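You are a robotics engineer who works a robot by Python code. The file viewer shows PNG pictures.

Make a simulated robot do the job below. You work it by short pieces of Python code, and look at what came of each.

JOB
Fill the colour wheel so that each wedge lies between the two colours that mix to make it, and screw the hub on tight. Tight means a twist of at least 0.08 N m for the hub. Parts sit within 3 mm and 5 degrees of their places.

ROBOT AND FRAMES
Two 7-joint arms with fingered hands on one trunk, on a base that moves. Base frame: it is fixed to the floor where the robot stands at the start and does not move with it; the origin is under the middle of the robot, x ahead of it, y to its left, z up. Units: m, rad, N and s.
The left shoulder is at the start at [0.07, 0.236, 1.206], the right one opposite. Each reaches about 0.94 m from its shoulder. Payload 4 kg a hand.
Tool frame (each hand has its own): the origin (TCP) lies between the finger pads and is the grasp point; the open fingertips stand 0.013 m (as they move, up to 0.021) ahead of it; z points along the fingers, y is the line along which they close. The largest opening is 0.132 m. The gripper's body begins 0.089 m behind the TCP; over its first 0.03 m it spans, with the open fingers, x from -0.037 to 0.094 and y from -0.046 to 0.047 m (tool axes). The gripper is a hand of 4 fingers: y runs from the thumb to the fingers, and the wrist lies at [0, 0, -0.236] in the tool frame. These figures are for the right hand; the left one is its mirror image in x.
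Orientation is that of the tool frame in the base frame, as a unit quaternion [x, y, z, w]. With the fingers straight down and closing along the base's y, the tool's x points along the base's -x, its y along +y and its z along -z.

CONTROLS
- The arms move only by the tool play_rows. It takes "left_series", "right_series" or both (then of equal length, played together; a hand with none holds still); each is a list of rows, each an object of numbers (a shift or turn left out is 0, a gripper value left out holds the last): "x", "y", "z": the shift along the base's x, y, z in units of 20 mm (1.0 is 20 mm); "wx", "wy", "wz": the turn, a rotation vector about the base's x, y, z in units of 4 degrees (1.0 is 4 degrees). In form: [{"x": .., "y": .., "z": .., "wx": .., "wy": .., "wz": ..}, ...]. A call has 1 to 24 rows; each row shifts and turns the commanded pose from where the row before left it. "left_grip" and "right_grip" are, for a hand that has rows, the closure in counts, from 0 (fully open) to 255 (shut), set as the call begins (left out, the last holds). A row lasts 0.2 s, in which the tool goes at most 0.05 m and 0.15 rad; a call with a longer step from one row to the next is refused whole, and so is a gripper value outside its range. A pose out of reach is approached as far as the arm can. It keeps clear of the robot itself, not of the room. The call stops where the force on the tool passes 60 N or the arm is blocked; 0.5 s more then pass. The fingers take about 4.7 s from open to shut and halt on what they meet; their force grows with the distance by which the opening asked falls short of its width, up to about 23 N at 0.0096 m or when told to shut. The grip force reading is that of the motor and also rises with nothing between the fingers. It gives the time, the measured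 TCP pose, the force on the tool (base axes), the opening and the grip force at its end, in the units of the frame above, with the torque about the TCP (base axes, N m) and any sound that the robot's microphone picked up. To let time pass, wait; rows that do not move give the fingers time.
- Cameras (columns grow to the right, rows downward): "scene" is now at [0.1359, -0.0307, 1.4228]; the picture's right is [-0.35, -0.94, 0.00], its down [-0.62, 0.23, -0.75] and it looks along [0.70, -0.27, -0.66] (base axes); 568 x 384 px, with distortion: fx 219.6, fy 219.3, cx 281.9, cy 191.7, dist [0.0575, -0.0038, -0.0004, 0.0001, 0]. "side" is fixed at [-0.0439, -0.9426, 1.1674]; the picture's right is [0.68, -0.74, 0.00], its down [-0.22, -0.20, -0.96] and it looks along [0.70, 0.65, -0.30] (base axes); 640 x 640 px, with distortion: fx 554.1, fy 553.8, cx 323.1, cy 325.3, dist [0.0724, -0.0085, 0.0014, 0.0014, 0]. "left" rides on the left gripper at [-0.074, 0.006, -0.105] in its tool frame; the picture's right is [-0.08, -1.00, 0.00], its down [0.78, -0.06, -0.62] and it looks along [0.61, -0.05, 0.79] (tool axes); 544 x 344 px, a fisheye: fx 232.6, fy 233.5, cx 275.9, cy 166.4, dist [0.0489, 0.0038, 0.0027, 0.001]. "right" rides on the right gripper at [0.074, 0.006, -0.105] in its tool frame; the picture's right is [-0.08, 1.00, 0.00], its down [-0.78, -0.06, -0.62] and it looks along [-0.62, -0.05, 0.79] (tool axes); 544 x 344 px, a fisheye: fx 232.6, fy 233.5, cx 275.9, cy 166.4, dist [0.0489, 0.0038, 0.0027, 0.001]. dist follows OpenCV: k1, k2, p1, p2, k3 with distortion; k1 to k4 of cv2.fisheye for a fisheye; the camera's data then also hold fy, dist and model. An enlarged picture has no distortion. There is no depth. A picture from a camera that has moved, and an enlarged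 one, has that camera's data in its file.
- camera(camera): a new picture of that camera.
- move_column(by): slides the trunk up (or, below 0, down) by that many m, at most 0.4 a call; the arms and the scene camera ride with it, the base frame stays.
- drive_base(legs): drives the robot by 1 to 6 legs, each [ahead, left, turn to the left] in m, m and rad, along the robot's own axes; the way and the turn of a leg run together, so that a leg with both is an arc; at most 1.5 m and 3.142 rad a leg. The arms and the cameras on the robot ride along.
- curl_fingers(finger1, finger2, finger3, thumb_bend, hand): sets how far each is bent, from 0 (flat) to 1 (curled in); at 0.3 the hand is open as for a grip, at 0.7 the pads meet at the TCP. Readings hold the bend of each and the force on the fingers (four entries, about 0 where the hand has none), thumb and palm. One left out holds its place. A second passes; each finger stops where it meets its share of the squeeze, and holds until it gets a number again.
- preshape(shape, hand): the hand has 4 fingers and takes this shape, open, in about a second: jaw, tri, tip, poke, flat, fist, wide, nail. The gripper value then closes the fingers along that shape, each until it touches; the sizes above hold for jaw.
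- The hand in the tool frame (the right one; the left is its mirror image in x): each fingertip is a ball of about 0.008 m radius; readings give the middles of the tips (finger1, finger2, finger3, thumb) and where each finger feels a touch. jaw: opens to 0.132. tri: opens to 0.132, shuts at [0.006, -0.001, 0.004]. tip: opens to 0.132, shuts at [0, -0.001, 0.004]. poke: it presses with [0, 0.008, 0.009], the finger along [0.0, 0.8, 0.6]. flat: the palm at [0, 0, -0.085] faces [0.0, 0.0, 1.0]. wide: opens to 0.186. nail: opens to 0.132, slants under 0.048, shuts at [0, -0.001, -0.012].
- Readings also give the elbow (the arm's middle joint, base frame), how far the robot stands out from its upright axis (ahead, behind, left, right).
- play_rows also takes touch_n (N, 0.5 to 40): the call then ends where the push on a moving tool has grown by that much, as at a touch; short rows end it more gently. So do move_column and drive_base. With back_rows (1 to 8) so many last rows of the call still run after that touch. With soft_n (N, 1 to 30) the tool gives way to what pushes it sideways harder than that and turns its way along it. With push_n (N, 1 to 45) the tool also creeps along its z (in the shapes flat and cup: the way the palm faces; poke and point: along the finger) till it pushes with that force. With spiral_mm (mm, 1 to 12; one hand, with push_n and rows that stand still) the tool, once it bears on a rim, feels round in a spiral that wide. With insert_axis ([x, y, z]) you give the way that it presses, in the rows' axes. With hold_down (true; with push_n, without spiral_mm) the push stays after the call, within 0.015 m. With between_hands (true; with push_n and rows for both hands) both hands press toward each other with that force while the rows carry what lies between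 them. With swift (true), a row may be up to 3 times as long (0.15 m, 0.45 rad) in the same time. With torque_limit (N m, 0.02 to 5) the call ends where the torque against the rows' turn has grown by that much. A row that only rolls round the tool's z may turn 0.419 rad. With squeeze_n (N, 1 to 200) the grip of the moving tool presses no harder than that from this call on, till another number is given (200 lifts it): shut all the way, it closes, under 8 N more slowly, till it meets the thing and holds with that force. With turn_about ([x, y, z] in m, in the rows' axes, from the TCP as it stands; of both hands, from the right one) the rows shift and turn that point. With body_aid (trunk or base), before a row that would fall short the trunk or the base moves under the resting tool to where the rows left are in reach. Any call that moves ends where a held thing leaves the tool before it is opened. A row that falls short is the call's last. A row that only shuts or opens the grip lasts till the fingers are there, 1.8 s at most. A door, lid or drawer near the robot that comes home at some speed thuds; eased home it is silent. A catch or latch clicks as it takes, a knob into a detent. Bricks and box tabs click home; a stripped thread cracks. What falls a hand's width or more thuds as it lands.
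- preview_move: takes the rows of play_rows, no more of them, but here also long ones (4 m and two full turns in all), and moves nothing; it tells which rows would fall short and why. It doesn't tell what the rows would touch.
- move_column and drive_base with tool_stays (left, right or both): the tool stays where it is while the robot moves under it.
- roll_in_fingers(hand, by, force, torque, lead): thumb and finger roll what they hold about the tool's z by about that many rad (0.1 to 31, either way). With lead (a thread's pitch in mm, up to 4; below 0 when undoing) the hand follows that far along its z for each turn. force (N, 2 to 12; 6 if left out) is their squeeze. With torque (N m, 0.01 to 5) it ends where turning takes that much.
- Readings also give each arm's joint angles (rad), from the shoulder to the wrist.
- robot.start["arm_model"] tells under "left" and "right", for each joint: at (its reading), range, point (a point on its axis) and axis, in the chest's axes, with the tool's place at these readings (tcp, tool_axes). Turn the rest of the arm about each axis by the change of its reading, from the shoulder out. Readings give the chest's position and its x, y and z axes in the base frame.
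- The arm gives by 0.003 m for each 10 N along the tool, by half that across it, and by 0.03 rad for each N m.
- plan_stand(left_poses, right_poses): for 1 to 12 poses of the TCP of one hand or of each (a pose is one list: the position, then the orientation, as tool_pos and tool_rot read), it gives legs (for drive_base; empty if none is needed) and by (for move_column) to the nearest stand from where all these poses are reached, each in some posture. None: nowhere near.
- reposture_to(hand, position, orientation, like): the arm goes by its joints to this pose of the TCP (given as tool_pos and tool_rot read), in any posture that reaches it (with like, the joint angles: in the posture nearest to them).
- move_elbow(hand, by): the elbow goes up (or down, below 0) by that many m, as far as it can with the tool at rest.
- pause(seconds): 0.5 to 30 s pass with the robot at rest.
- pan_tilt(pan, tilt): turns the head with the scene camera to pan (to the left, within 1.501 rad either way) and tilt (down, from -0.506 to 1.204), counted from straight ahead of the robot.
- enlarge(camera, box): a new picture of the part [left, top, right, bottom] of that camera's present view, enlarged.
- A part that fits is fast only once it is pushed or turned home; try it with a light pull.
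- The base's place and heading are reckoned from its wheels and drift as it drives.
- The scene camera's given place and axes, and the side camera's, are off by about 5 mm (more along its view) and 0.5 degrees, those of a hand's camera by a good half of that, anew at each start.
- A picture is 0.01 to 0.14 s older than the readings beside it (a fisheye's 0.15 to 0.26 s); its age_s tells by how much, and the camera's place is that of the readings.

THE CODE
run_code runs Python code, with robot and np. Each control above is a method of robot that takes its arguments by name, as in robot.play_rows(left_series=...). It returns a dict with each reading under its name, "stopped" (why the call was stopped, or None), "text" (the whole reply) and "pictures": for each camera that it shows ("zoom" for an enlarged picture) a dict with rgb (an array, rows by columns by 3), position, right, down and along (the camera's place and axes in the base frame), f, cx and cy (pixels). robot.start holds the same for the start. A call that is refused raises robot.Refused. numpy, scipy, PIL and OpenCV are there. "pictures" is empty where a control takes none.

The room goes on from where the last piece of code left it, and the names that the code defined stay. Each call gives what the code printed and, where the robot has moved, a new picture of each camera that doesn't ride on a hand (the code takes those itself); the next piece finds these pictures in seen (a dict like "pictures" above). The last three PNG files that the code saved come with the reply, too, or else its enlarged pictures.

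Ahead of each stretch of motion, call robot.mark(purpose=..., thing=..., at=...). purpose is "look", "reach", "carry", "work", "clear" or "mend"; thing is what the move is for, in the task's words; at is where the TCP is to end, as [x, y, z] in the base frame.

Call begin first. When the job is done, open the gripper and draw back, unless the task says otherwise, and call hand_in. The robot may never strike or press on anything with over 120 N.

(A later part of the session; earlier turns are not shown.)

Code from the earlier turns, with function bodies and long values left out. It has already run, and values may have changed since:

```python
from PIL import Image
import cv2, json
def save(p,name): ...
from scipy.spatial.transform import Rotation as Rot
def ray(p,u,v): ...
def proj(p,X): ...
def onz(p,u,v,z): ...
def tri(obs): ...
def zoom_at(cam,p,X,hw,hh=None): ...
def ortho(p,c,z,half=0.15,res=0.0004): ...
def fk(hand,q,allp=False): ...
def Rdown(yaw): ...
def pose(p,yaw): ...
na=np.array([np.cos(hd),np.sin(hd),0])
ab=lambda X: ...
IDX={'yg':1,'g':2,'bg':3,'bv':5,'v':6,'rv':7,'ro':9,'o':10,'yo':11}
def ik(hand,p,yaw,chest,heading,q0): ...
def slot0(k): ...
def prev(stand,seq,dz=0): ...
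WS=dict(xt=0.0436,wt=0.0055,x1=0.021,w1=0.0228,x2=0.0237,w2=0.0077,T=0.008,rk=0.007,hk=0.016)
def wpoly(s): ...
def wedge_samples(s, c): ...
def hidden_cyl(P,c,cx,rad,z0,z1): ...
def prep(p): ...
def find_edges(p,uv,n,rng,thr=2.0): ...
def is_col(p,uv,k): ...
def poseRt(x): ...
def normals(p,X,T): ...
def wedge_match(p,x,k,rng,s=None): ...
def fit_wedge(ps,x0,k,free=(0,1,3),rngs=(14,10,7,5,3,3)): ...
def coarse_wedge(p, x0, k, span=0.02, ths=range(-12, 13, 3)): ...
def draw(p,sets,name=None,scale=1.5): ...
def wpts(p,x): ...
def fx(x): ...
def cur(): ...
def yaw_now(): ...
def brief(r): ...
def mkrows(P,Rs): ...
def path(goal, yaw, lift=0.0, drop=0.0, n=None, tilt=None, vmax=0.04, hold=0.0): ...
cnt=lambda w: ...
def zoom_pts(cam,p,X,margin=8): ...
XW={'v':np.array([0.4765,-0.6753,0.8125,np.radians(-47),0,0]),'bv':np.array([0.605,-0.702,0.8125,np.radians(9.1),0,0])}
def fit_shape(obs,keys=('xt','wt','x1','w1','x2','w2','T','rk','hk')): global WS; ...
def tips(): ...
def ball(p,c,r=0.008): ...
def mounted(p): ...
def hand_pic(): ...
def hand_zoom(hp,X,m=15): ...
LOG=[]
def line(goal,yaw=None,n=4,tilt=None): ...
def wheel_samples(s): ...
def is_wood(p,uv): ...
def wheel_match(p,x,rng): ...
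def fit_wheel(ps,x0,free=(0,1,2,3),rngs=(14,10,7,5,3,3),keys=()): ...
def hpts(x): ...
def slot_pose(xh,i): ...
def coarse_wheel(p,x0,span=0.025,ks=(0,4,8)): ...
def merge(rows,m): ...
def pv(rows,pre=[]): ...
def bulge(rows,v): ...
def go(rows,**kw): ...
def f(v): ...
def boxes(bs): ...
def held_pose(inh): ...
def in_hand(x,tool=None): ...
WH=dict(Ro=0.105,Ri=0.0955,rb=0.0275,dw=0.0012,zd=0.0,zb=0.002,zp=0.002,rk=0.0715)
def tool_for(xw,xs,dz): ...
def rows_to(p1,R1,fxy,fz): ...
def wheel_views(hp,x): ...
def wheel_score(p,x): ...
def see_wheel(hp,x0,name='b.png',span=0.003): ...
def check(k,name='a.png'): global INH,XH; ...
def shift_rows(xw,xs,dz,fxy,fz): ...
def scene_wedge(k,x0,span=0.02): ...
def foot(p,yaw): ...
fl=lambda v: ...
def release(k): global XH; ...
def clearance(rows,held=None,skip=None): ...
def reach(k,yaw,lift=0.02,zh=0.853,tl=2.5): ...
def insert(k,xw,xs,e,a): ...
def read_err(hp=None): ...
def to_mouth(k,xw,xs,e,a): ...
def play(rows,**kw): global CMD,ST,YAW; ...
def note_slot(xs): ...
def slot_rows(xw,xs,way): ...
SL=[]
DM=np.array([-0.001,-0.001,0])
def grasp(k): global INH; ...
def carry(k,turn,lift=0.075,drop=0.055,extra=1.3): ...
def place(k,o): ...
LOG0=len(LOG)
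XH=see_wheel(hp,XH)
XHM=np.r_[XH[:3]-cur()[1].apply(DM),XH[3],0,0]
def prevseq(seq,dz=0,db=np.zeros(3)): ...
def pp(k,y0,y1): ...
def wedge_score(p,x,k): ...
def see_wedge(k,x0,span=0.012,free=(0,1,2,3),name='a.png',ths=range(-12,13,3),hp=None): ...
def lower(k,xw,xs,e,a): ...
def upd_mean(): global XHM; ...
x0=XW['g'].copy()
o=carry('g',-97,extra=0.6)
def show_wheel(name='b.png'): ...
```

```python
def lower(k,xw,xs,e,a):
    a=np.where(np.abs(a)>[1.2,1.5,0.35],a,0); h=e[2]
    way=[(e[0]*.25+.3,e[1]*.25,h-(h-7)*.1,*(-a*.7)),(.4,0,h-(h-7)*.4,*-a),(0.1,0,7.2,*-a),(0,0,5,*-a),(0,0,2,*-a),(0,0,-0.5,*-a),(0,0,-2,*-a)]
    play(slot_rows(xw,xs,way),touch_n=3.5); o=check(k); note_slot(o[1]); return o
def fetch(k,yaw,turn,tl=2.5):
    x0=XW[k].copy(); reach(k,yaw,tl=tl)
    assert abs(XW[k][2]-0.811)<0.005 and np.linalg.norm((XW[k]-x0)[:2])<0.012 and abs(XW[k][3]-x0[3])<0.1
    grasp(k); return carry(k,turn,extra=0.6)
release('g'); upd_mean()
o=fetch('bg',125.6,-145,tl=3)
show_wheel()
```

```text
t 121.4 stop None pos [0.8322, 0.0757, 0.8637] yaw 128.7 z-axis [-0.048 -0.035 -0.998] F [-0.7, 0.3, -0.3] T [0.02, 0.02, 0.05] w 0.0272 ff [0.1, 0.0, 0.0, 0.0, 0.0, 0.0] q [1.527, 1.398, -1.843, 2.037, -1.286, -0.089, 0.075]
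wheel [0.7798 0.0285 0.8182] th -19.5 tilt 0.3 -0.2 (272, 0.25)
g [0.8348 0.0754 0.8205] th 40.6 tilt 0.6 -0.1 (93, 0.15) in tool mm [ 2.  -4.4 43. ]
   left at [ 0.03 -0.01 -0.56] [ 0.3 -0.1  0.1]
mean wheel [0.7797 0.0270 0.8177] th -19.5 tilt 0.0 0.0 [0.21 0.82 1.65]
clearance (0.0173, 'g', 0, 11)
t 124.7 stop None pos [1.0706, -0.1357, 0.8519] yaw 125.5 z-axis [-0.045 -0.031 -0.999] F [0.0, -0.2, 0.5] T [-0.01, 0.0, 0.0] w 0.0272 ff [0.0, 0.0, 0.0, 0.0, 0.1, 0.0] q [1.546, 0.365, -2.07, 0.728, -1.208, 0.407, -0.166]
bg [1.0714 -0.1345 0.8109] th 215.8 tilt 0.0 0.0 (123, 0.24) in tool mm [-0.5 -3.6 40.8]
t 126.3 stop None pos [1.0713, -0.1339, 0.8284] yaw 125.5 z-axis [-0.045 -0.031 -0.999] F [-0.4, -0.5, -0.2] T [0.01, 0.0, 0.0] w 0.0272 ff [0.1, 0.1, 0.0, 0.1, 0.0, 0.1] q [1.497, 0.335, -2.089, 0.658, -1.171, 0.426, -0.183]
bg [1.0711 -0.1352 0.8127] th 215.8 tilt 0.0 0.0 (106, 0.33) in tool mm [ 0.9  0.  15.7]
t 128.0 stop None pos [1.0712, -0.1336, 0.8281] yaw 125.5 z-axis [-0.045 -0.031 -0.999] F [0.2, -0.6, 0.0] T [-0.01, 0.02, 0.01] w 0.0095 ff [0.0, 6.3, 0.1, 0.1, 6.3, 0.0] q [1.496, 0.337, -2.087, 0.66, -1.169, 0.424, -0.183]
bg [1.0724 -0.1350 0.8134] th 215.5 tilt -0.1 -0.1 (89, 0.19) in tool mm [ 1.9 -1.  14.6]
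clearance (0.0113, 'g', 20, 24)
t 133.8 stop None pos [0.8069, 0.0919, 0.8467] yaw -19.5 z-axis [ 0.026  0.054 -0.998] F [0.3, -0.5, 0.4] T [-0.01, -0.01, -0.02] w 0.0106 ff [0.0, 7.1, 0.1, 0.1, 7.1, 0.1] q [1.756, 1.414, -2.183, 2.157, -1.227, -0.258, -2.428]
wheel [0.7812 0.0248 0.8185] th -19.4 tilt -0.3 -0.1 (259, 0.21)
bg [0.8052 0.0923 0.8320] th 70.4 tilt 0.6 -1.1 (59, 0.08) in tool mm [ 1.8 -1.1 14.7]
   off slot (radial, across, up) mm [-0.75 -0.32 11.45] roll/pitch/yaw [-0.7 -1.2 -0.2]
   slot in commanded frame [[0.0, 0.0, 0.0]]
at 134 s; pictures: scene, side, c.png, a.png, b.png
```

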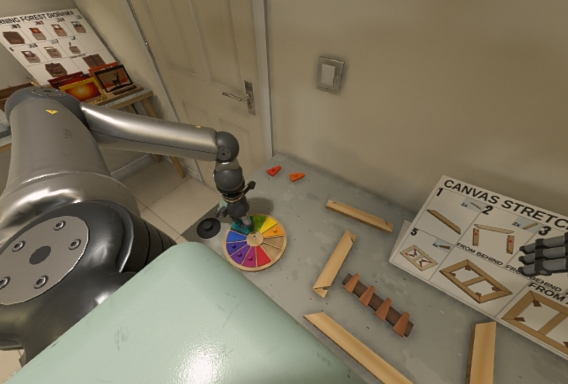

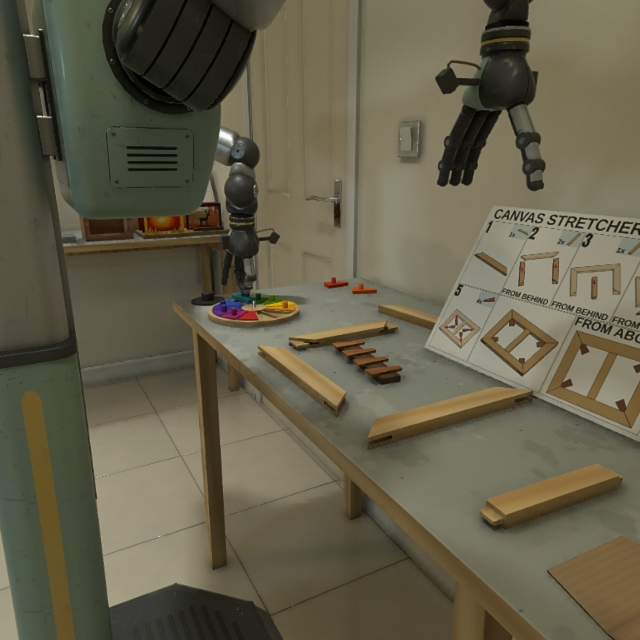

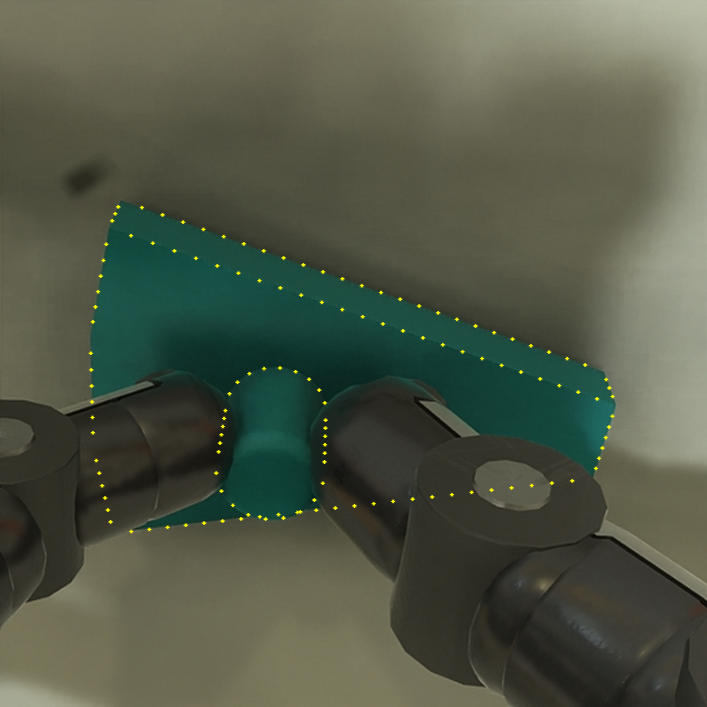

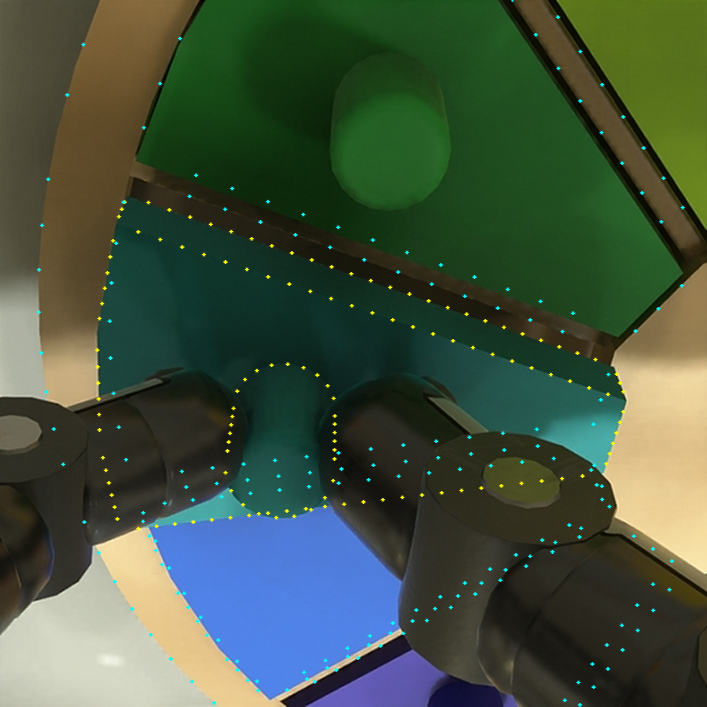

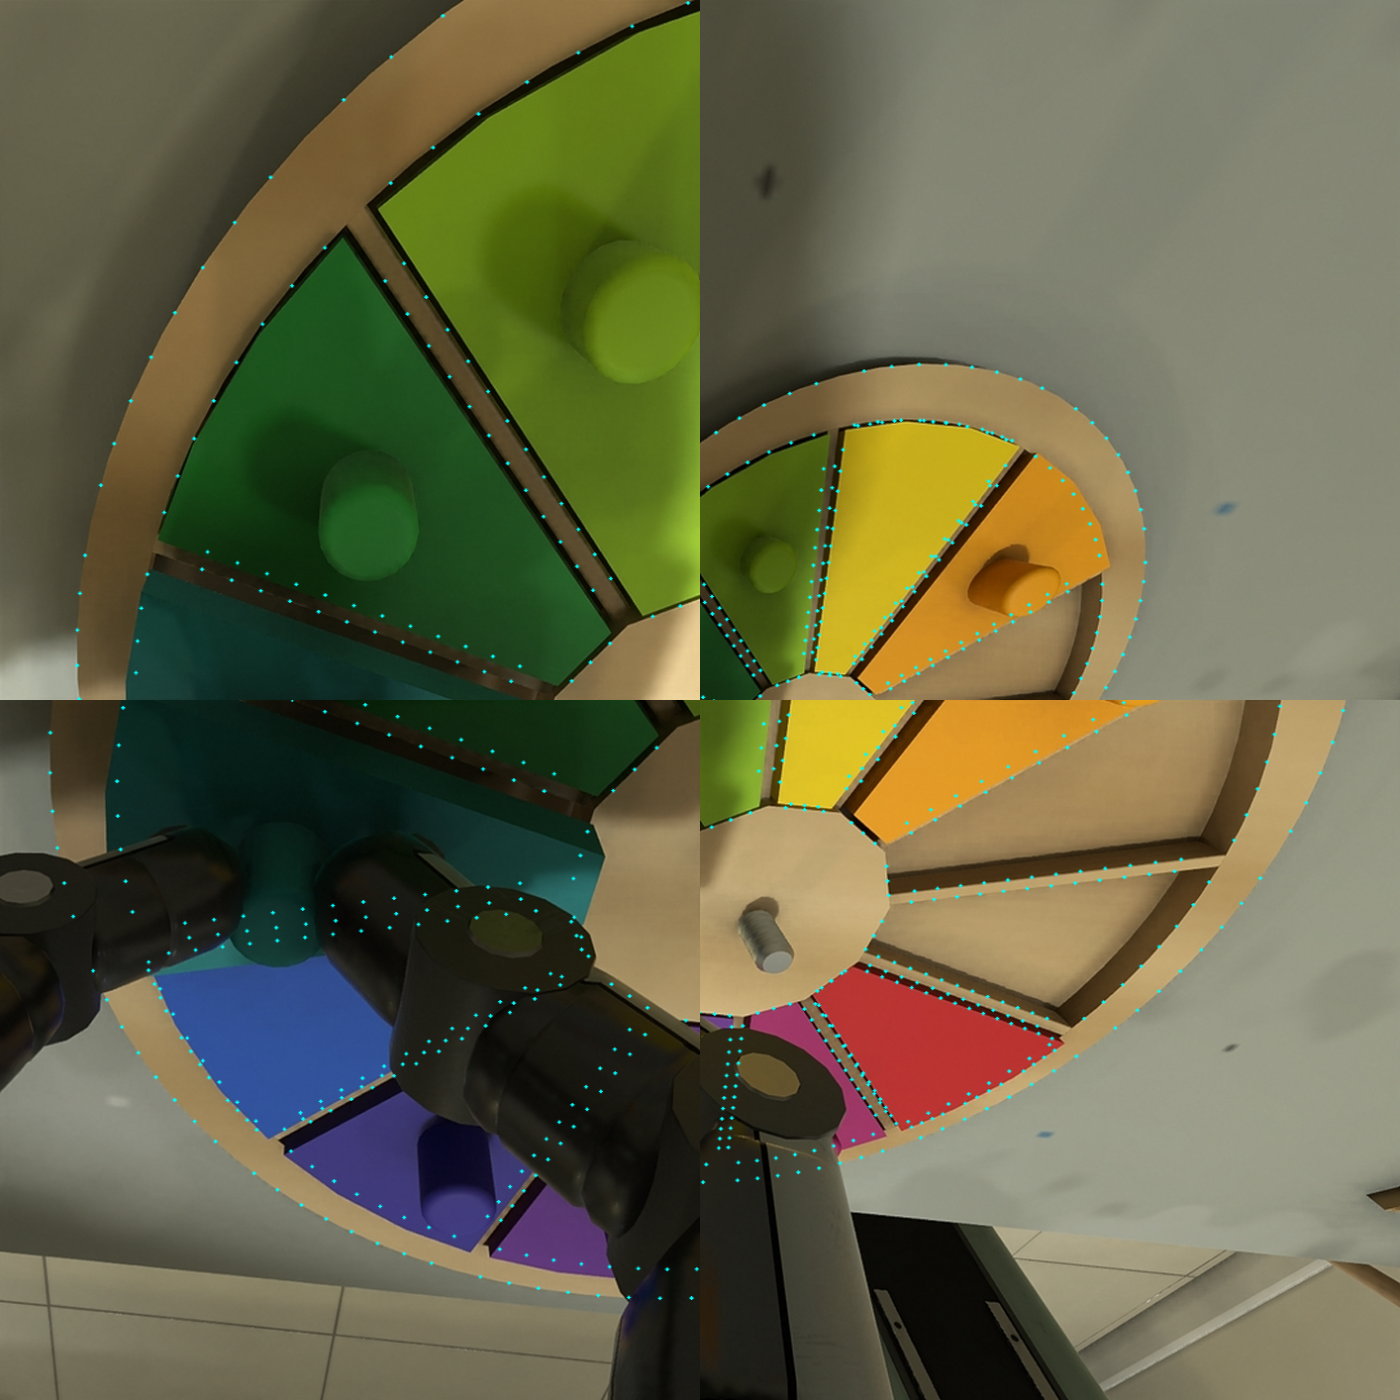

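```python
xw,xs,e,a=place('bg',o)
```

```text
t 135.6 stop None pos [0.8066, 0.0942, 0.8338] yaw -19.6 z-axis [ 0.026  0.054 -0.998] F [-1.0, 0.5, 2.3] T [0.03, 0.04, 0.02] w 0.0108 ff [0.1, 7.4, 0.2, 0.1, 7.1, 0.1] q [1.723, 1.401, -2.192, 2.135, -1.185, -0.274, -2.445]
wheel [0.7805 0.0266 0.8181] th -19.5 tilt -0.3 -0.1 (287, 0.28)
bg [0.8050 0.0945 0.8198] th 70.2 tilt -0.1 -0.5 (55, 0.07) in tool mm [ 1.7 -1.1 13.9]
   off slot (radial, across, up) mm [-0.14 -0.34 -0.41] roll/pitch/yaw [-0.3 -0.3 -0.3]
   slot in commanded frame [[0.0, 0.0, 0.0], [-0.3, 0.2, -0.8]]
at 136 s; pictures: scene, side, a.png
```

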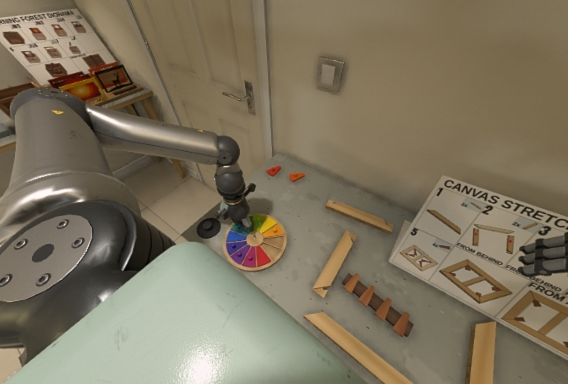

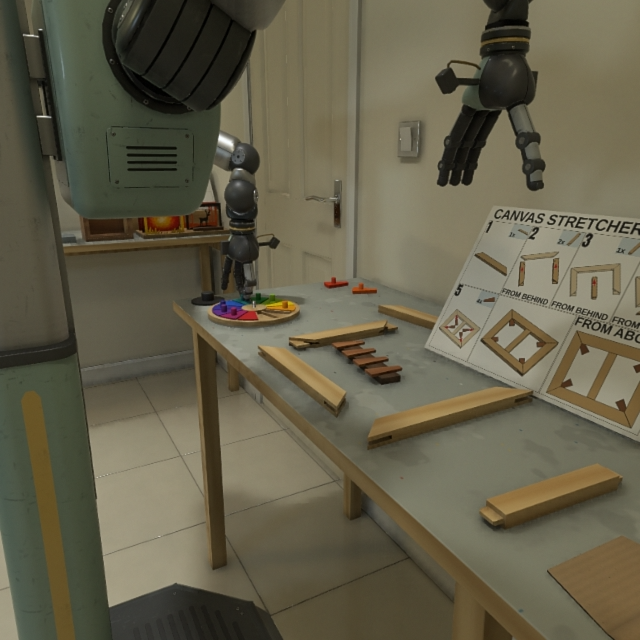

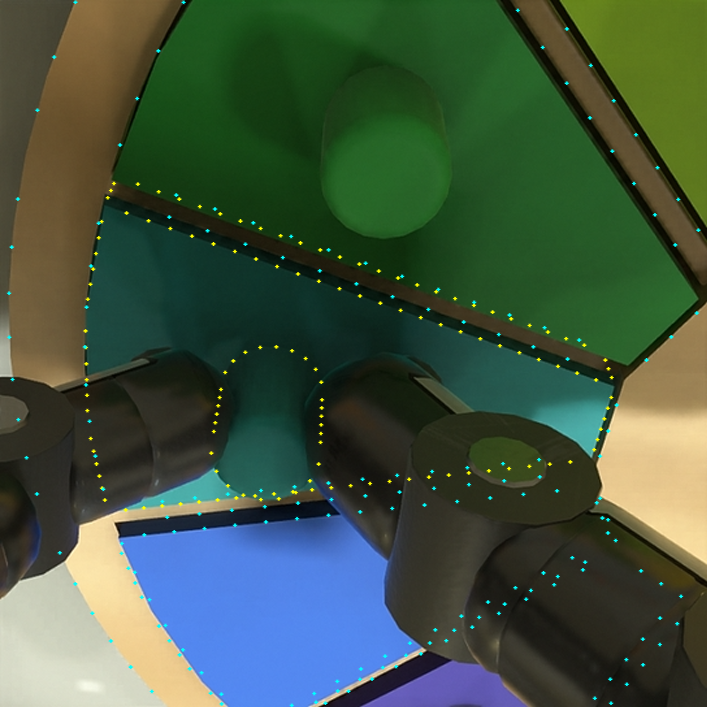

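```python
release('bg'); upd_mean()
sc=robot.camera(camera='scene')['pictures']['scene']
print('back edge',ab(onz(sc,278,153,.802)),ab(onz(sc,400,213,.802)))
for k in ['o','ro']: scene_wedge(k,XW[k])
for k,yaw in [('o',36.5),('ro',61)]:
  for tl in (2.5,0):
    x=XW[k]; rows=path([x[0],x[1],0.853],yaw,lift=.02,drop=0.03,vmax=0.049,tilt=Rdown(yaw).apply([-np.radians(tl),0,0]))
    p,R=cur(); m=0
    for q in rows:
        p=p+np.array([q[a] for a in 'xyz'])*.02; R=Rot.from_rotvec(np.radians([4*q[a] for a in('wx','wy','wz')]))*R
        m=max(m,((p+R.apply([[-.1,.025,-.11],[-.1,-.02,-.11],[0,-.055,-.05]]))@na).max())
    print(k,tl,round(m,3),pv(rows+[dict(z=-1.5,x=.15)]))
```

```text
t 138.3 stop None pos [0.8062, 0.0944, 0.8639] yaw -19.6 z-axis [ 0.026  0.054 -0.998] F [0.2, -0.4, -0.1] T [-0.03, -0.03, -0.03] w 0.0265 ff [0.1, 0.0, 0.0, 0.0, 0.1, 0.0] q [1.777, 1.44, -2.14, 2.183, -1.288, -0.234, -2.416]
wheel [0.7801 0.0266 0.8206] th -19.5 tilt -0.2 -0.0 (303, 0.25)
bg [0.8044 0.0946 0.8219] th 70.3 tilt -0.3 -0.4 (80, 0.12) in tool mm [ 2.  -3.  41.9]
   left at [-0.17 -0.18 -0.9 ] [-0.4 -0.  -0.1]
mean wheel [0.7798 0.0271 0.8182] th -19.5 tilt 0.0 0.0 [0.33 0.84 1.63]
back edge (1.152, 0.509, 0.802) (1.143, -0.067, 0.802)
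scene o [1.1211 -0.0336 0.8100] th 126.0 tilt 0.0 0.0 (135, 0.41)
scene ro [1.1259 0.0690 0.8100] th 151.0 tilt 0.0 0.0 (143, 0.38)
o 2.5 1.136 left hand would fall short: row 13 (row 13: joint 3 at its end (1 is at the shoulder); short by 0.01 m and 0.0 rad; another posture of the arm reaches the last pose; with body_aid the robot looks for a place from which the rows are in reach)
o 0 1.132 every row is in reach
ro 2.5 1.084 left hand would fall short: row 12, 13 (row 12: joint 3 at its end (1 is at the shoulder); short by 0.006 m and 0.035 rad; another posture of the arm reaches the last pose; with body_aid the robot looks for a place from which the rows are in reach)
ro 0 1.082 every row is in reach
at 138 s; pictures: scene, side, b.png
```

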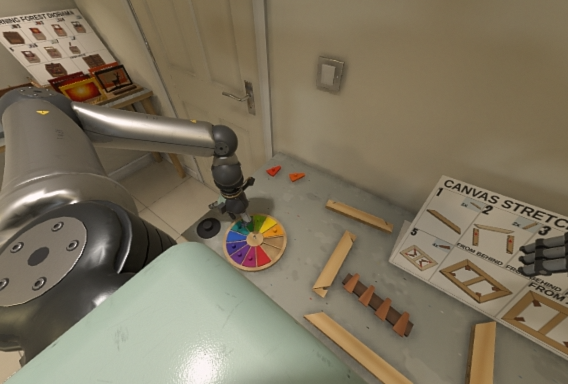

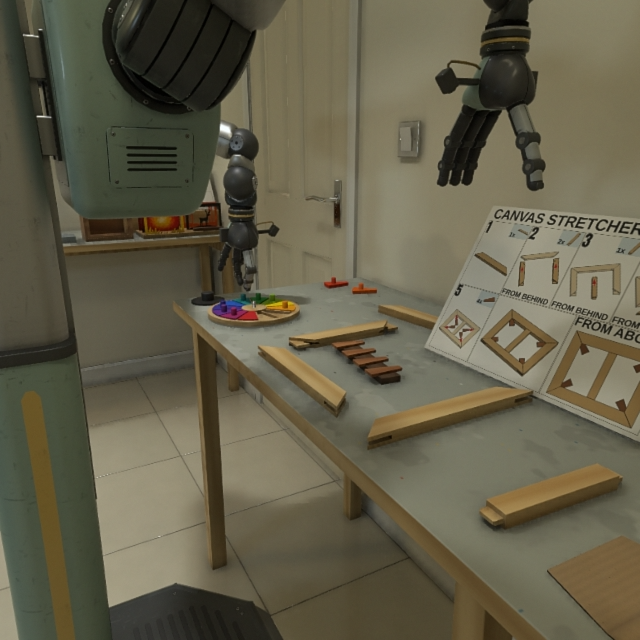

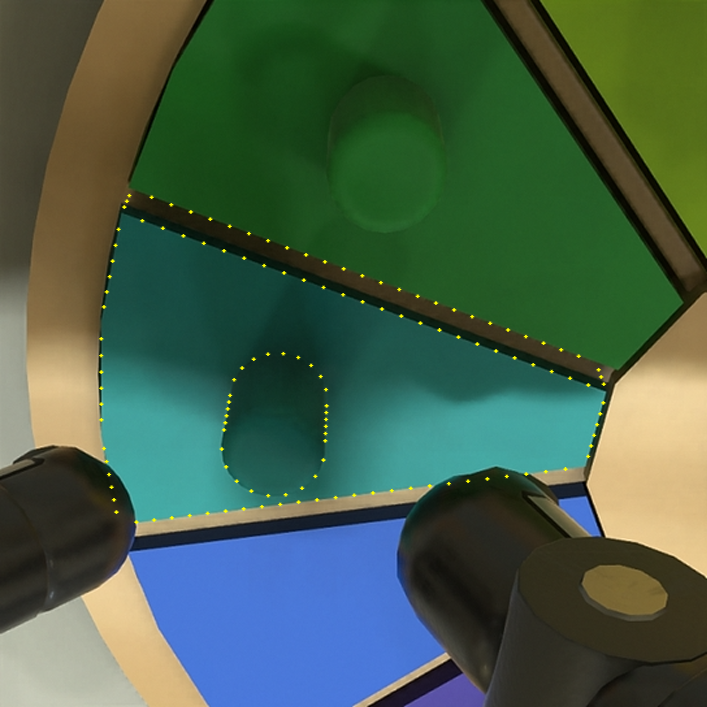

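```python
for k,yaw,turn in [('ro',61,99.5),('o',50,154)]:
  for tl in (0,-1.5,-3):
    x=XW[k]; rows=path([x[0],x[1],0.853],yaw,lift=.02,drop=0.03,vmax=0.049,tilt=Rdown(yaw).apply([-np.radians(tl),0,0]))
    d=(slot_pose(XHM,IDX[k])[:3]-x[:3])/0.02
    for ex in (0.15,0.5):
        rr_=merge(rows,2)+[dict(z=-1.5,x=ex),dict(z=2.5,x=-ex),dict(x=float(d[0]),y=float(d[1]),wz=turn/4),dict(z=-2.1)]
        print(k,tl,ex,robot.preview_move(left_series=rr_)['text'].split('\n')[0][:150])
```

```text
ro 0 0.15 every row is in reach
ro 0 0.5 left hand would fall short: row 7, 9 (row 7: joint 3 at its end (1 is at the shoulder); short by 0.009 m and 0.0 rad; another posture of the arm reach
ro -1.5 0.15 every row is in reach
ro -1.5 0.5 every row is in reach
ro -3 0.15 every row is in reach
ro -3 0.5 every row is in reach
o 0 0.15 every row is in reach
o 0 0.5 every row is in reach
o -1.5 0.15 every row is in reach
o -1.5 0.5 every row is in reach
o -3 0.15 every row is in reach
o -3 0.5 every row is in reach
at 138 s; pictures: scene, side
```

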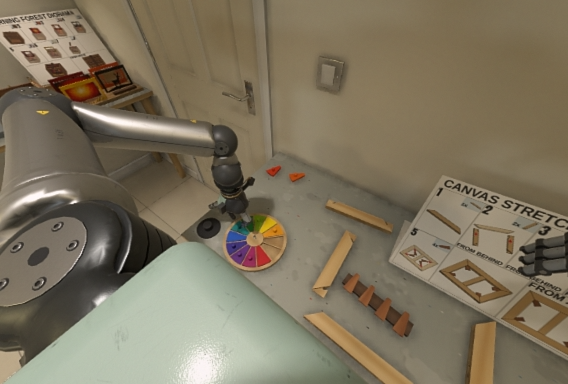

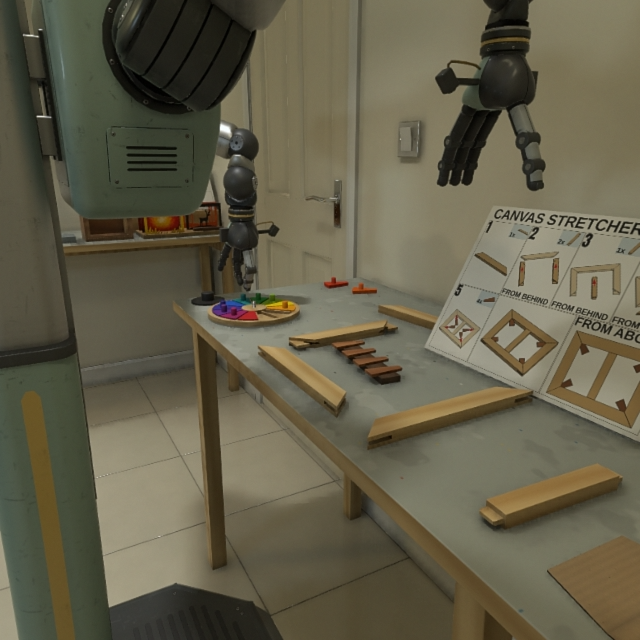

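```python
def fetch(k,yaw,turn,tl=2.5,extra=0.6):
    x0=XW[k].copy(); reach(k,yaw,tl=tl)
    assert abs(XW[k][2]-0.811)<0.005 and np.linalg.norm((XW[k]-x0)[:2])<0.012 and abs(XW[k][3]-x0[3])<0.1
    grasp(k); return carry(k,turn,extra=extra)
o=fetch('ro',61,99.5,tl=-1.5,extra=1.5)
show_wheel()
```

```text
clearance (0.0174, 'bg', 0, 12)
t 141.1 stop None pos [1.1223, 0.0779, 0.852] yaw 60.8 z-axis [ 0.014 -0.012 -1.   ] F [0.6, -0.3, -0.6] T [-0.02, 0.01, -0.01] w 0.0265 ff [0.1, 0.0, 0.0, 0.0, 0.0, 0.1] q [1.487, 0.536, -2.213, 0.405, -1.155, 0.59, -1.7]
ro [1.1229 0.0785 0.8120] th 150.7 tilt 0.0 0.0 (120, 0.29) in tool mm [-1.   0.5 40. ]
t 143.1 stop None pos [1.1208, 0.0781, 0.8268] yaw 60.8 z-axis [ 0.016 -0.011 -1.   ] F [-0.1, -0.3, 0.2] T [-0.02, 0.01, -0.01] w 0.0265 ff [0.0, 0.0, 0.0, 0.0, 0.0, 0.0] q [1.435, 0.513, -2.246, 0.368, -1.096, 0.627, -1.669]
ro [1.1211 0.0777 0.8115] th 150.8 tilt 0.0 0.0 (105, 0.25) in tool mm [ 0.1 -0.1 15.3]
t 144.6 stop None pos [1.1207, 0.0783, 0.8271] yaw 60.8 z-axis [ 0.016 -0.011 -1.   ] F [-0.4, 0.4, -0.6] T [0.0, -0.01, -0.02] w 0.0086 ff [0.0, 7.5, 0.1, 0.0, 7.5, 0.1] q [1.436, 0.515, -2.246, 0.368, -1.096, 0.628, -1.669]
ro [1.1222 0.0781 0.8121] th 151.1 tilt -0.9 -1.1 (89, 0.15) in tool mm [-0.6 -1.1 15. ]
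clearance (0.0224, 'stud', 14, 17)
t 149.0 stop None pos [0.7553, -0.0397, 0.8506] yaw 160.2 z-axis [-0.008 -0.025 -1.   ] F [-0.6, -0.2, -0.1] T [0.0, -0.02, 0.0] w 0.0084 ff [0.0, 7.2, 0.0, 0.0, 7.4, 0.0] q [1.548, 1.112, -1.974, 2.306, -1.229, -0.278, 1.147]
wheel [0.7794 0.0288 0.8179] th -19.5 tilt 0.1 0.0 (253, 0.41)
ro [0.7550 -0.0386 0.8357] th -109.4 tilt 0.3 -0.1 (93, 0.16) in tool mm [-0.7 -1.3 14.9]
   off slot (radial, across, up) mm [-0.66 -0.51 15.53] roll/pitch/yaw [0.1 0.2 0.1]
   slot in commanded frame [[0.0, 0.0, 0.0]]
at 149 s; pictures: scene, side, c.png, a.png, b.png
```

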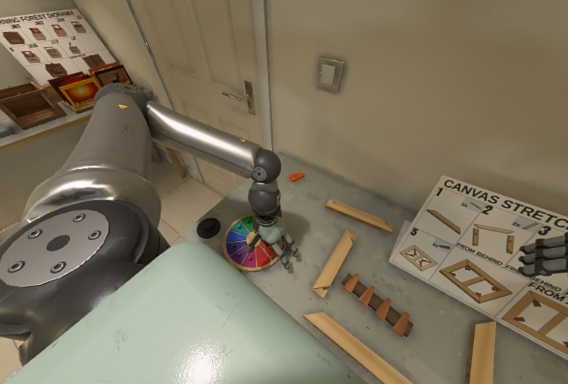

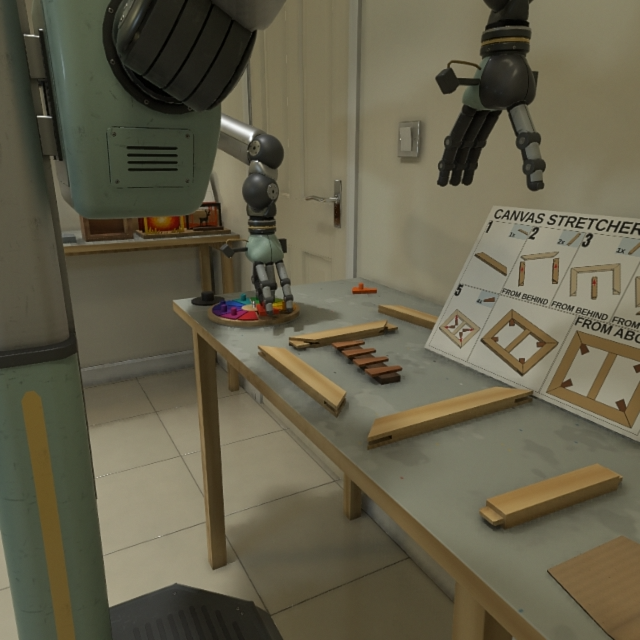

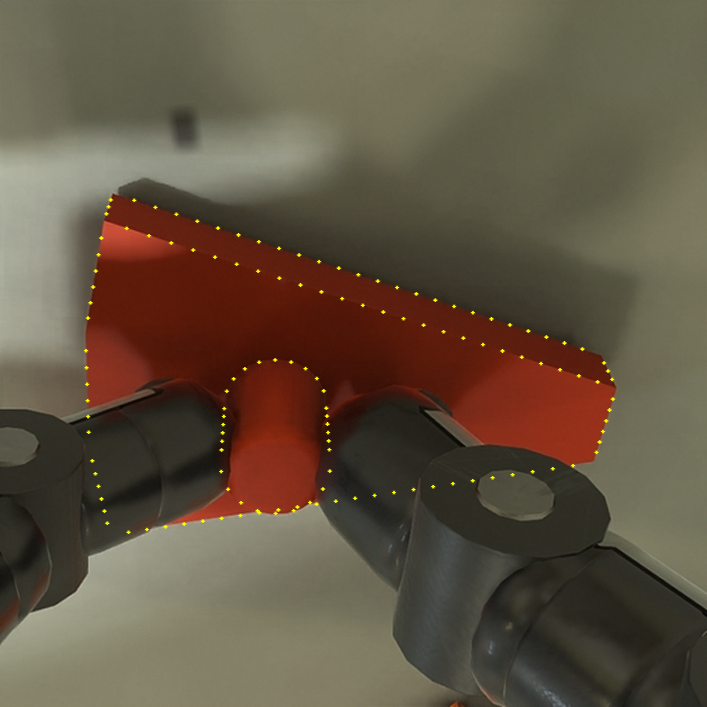

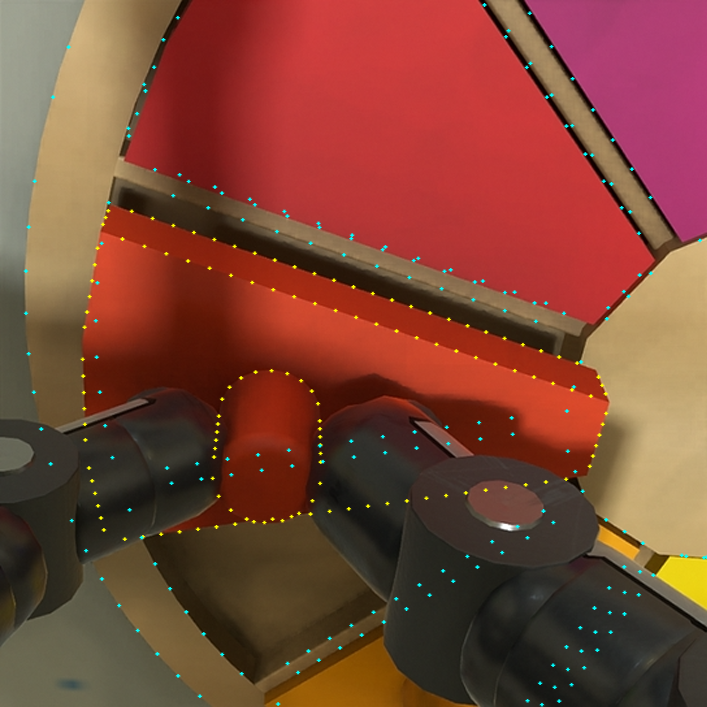

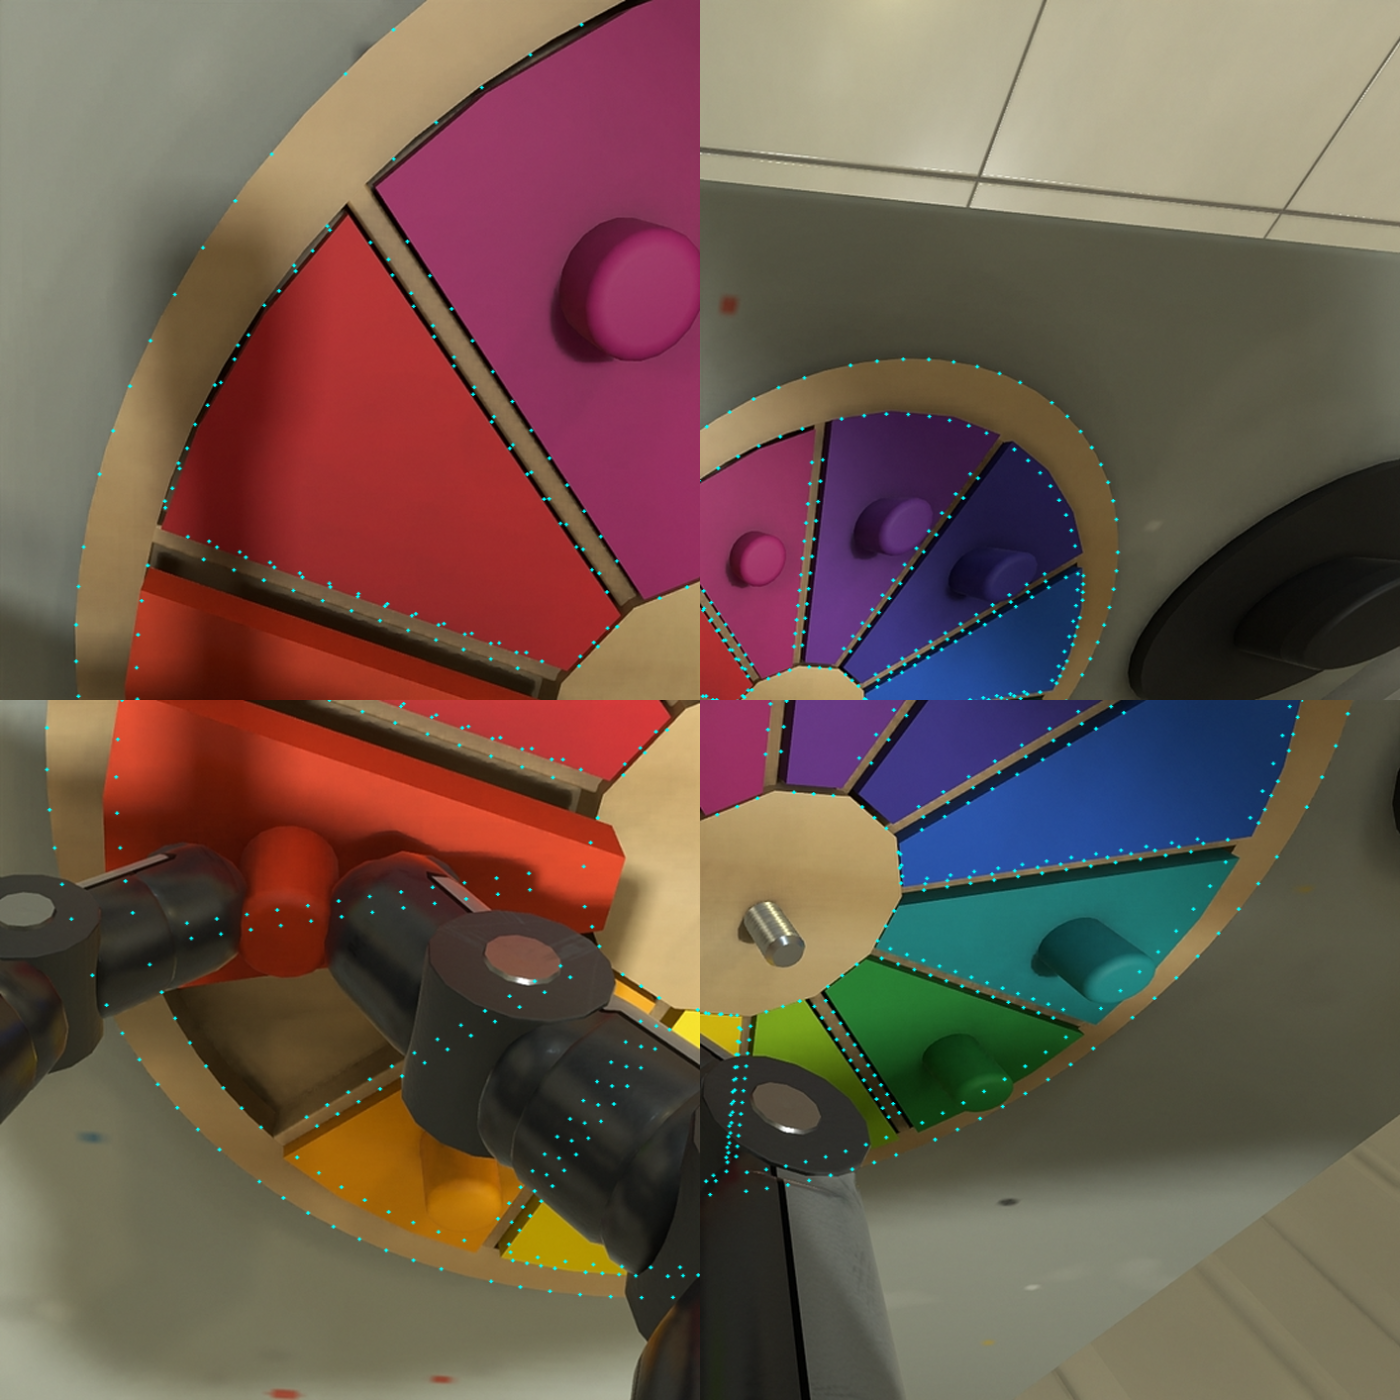

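```python
WH['rk']=0.07205
def slot_pose(xh,i):
    R,t=poseRt(xh); a=np.radians(30*i); rk=0.07225
    return np.r_[t+R@[rk*np.cos(a),rk*np.sin(a),WH['zp']],xh[3]+a,xh[4],xh[5]]
o=check('ro'); SL.clear(); note_slot(o[1])
xw,xs,e,a=place('ro',o)
```

```text
wheel [0.7793 0.0286 0.8179] th -19.4 tilt 0.3 -0.0 (254, 0.19)
ro [0.7550 -0.0387 0.8355] th -109.4 tilt 0.3 -0.1 (93, 0.17) in tool mm [-0.6 -1.3 15.1]
   off slot (radial, across, up) mm [-0.79 -0.63 15.61] roll/pitch/yaw [ 0.1  0.  -0. ]
   slot in commanded frame [[0.0, 0.0, 0.0]]
t 151.1 stop stopped in row 7 (left hand): the force on the tool changed by as much as was asked; the commanded pose now lies on the row's line, as far along as the tool got pos [0.7552, -0.0425, 0.8344] yaw 160.5 z-axis [-0.011 -0.027 -1.   ] F [0.2, 0.1, 0.7] T [0.02, 0.01, -0.02] w 0.0087 ff [0.0, 8.3, 0.0, 0.1, 8.5, 0.1] q [1.508, 1.1, -1.981, 2.274, -1.196, -0.307, 1.127]
wheel [0.7778 0.0268 0.8181] th -19.4 tilt 0.2 -0.0 (255, 0.2)
ro [0.7548 -0.0415 0.8216] th -109.6 tilt -4.4 -5.5 (84, 0.19) in tool mm [-0.7 -1.2 12.8]
   off slot (radial, across, up) mm [-0.15  1.03  1.39] roll/pitch/yaw [ 6.7 -2.5 -0.2]
   slot in commanded frame [[0.0, 0.0, 0.0]]
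at 151 s; pictures: scene, side, a.png
```

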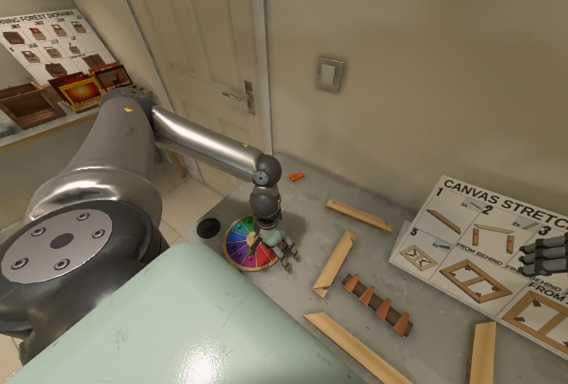

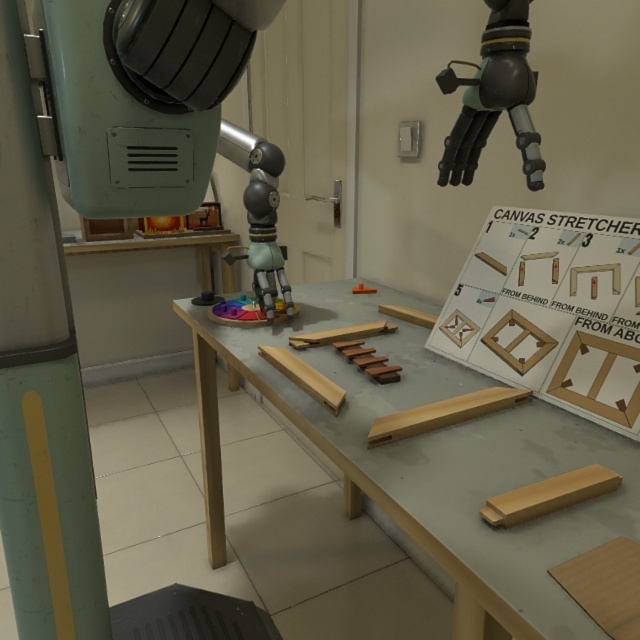

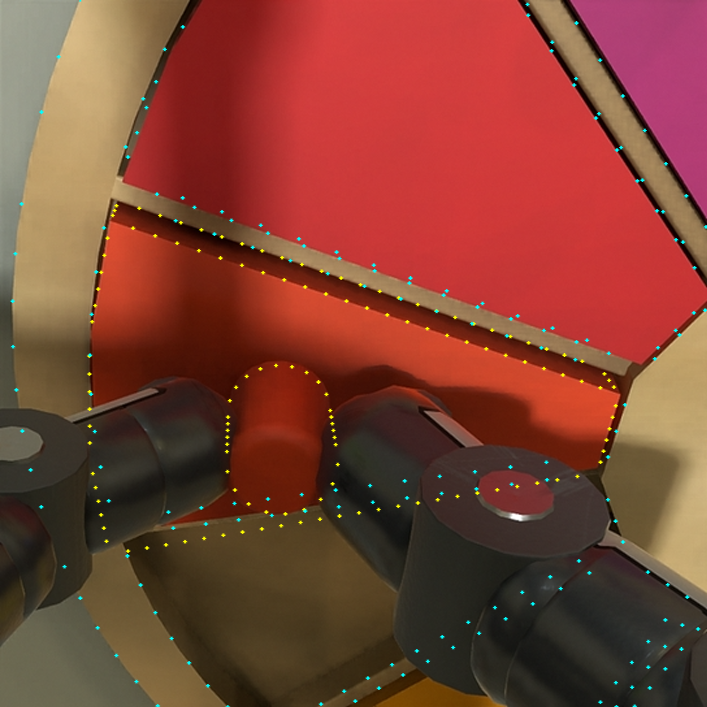

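```python
def wedge_match(p,x,k,rng,s=None):
    s=s or WS; R,t=poseRt(x); c=R.T@(p['position']-t); P,T,K=wedge_samples(s,c); X=P@R.T+t
    uv,n=normals(p,X,T@R.T); E,ok=find_edges(p,uv,n,rng)
    ok&=~((K<2)&hidden_cyl(P,c,(0,0),s['rk']+.001,0,s['hk']+.001)); ok&=is_col(p,E-3*n,k)
    if np.linalg.norm(t[:2]-XH[:2])<0.09: ok&=~((K==1)&(X[:,2]<XH[2]))
    return c,E,n,ok
xw,xs,e,a=check('ro')
```

```text
wheel [0.7778 0.0268 0.8181] th -19.4 tilt 0.2 -0.0 (254, 0.2)
ro [0.7545 -0.0415 0.8203] th -109.7 tilt -0.4 0.7 (63, 0.08) in tool mm [-1.  -1.2 14.1]
   off slot (radial, across, up) mm [-0.1   0.77  0.04] roll/pitch/yaw [-0.5 -0.8 -0.2]
at 151 s; pictures: a.png
```

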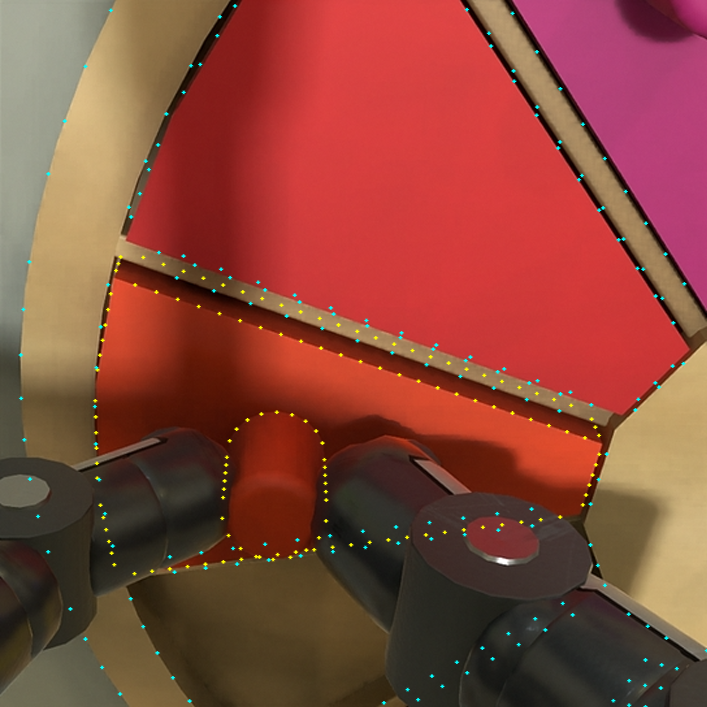

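```python
release('ro'); upd_mean()
o=fetch('o',50,154,tl=-1.5,extra=1.5)
show_wheel()
```

```text
t 153.8 stop None pos [0.7546, -0.041, 0.8635] yaw 160.5 z-axis [-0.011 -0.027 -1.   ] F [0.4, -0.7, -0.3] T [-0.03, 0.02, 0.0] w 0.0269 ff [0.1, 0.0, 0.1, 0.0, 0.0, 0.0] q [1.566, 1.126, -1.943, 2.33, -1.267, -0.25, 1.175]
wheel [0.7780 0.0275 0.8182] th -19.5 tilt 0.3 0.1 (249, 0.21)
ro [0.7549 -0.0409 0.8198] th 250.7 tilt 0.3 0.4 (97, 0.14) in tool mm [ 0.3 -1.5 43.6]
   left at [-0.08  0.98 -0.51] [-0.3 -0.1  0.2]
mean wheel [0.7796 0.0269 0.8181] th -19.5 tilt 0.0 0.0 [0.59 0.89 1.34]
clearance (0.0173, 'ro', 0, 16)
t 158.2 stop None pos [1.1183, -0.0249, 0.854] yaw 49.9 z-axis [ 0.017 -0.018 -1.   ] F [-0.5, 0.6, 0.0] T [0.0, -0.01, 0.03] w 0.0266 ff [0.0, 0.0, 0.0, 0.1, 0.1, 0.0] q [1.566, 0.468, -2.25, 0.635, -1.086, 0.529, -1.606]
o [1.1169 -0.0240 0.8124] th 125.9 tilt 0.0 0.0 (111, 0.25) in tool mm [ 0.1  2.7 41.5]
t 159.7 stop None pos [1.1145, -0.0227, 0.8258] yaw 49.9 z-axis [ 0.017 -0.018 -1.   ] F [0.0, -0.1, 0.1] T [0.01, 0.01, 0.0] w 0.0266 ff [0.0, 0.0, 0.0, 0.1, 0.0, 0.0] q [1.513, 0.459, -2.246, 0.611, -1.042, 0.524, -1.597]
o [1.1183 -0.0245 0.8104] th 125.9 tilt 0.0 0.0 (99, 0.23) in tool mm [-1.1 -3.7 15.5]
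t 161.4 stop None pos [1.1144, -0.0225, 0.8258] yaw 49.9 z-axis [ 0.017 -0.018 -1.   ] F [0.1, 0.2, 0.5] T [-0.02, 0.0, -0.03] w 0.009 ff [0.0, 7.4, 0.0, 0.0, 7.5, 0.0] q [1.513, 0.461, -2.246, 0.613, -1.042, 0.524, -1.597]
o [1.1162 -0.0234 0.8120] th 127.3 tilt -1.5 -1.1 (86, 0.17) in tool mm [-0.5 -1.6 13.9]
clearance (0.0123, 'ro', 22, 26)
t 165.3 stop None pos [0.9595, -0.031, 0.8978] yaw 110.4 z-axis [ 0.014 -0.022 -1.   ] F [0.8, 0.1, -0.4] T [-0.02, 0.0, 0.01] w 0.009 ff [0.1, 7.3, 0.0, 0.1, 7.4, 0.0] q [1.672, 0.962, -1.918, 1.656, -1.278, 0.031, -0.173]
t 168.4 stop None pos [0.7945, -0.0459, 0.8491] yaw 202.7 z-axis [ 0.004 -0.028 -1.   ] F [-0.2, 0.0, -0.4] T [-0.03, 0.0, -0.02] w 0.009 ff [0.1, 7.4, 0.0, 0.0, 7.4, 0.0] q [1.475, 1.101, -1.866, 2.189, -1.25, -0.255, 1.799]
wheel [0.7798 0.0255 0.8179] th -19.5 tilt 0.3 0.3 (228, 0.19)
o [0.7934 -0.0450 0.8352] th -79.7 tilt -0.7 -0.0 (81, 0.12) in tool mm [-0.5 -1.7 13.8]
   off slot (radial, across, up) mm [-0.62  0.57 15.31] roll/pitch/yaw [ 0.1 -1.  -0.2]
   slot in commanded frame [[0.0, 0.0, 0.0]]
at 168 s; pictures: scene, side, c.png, a.png, b.png
```

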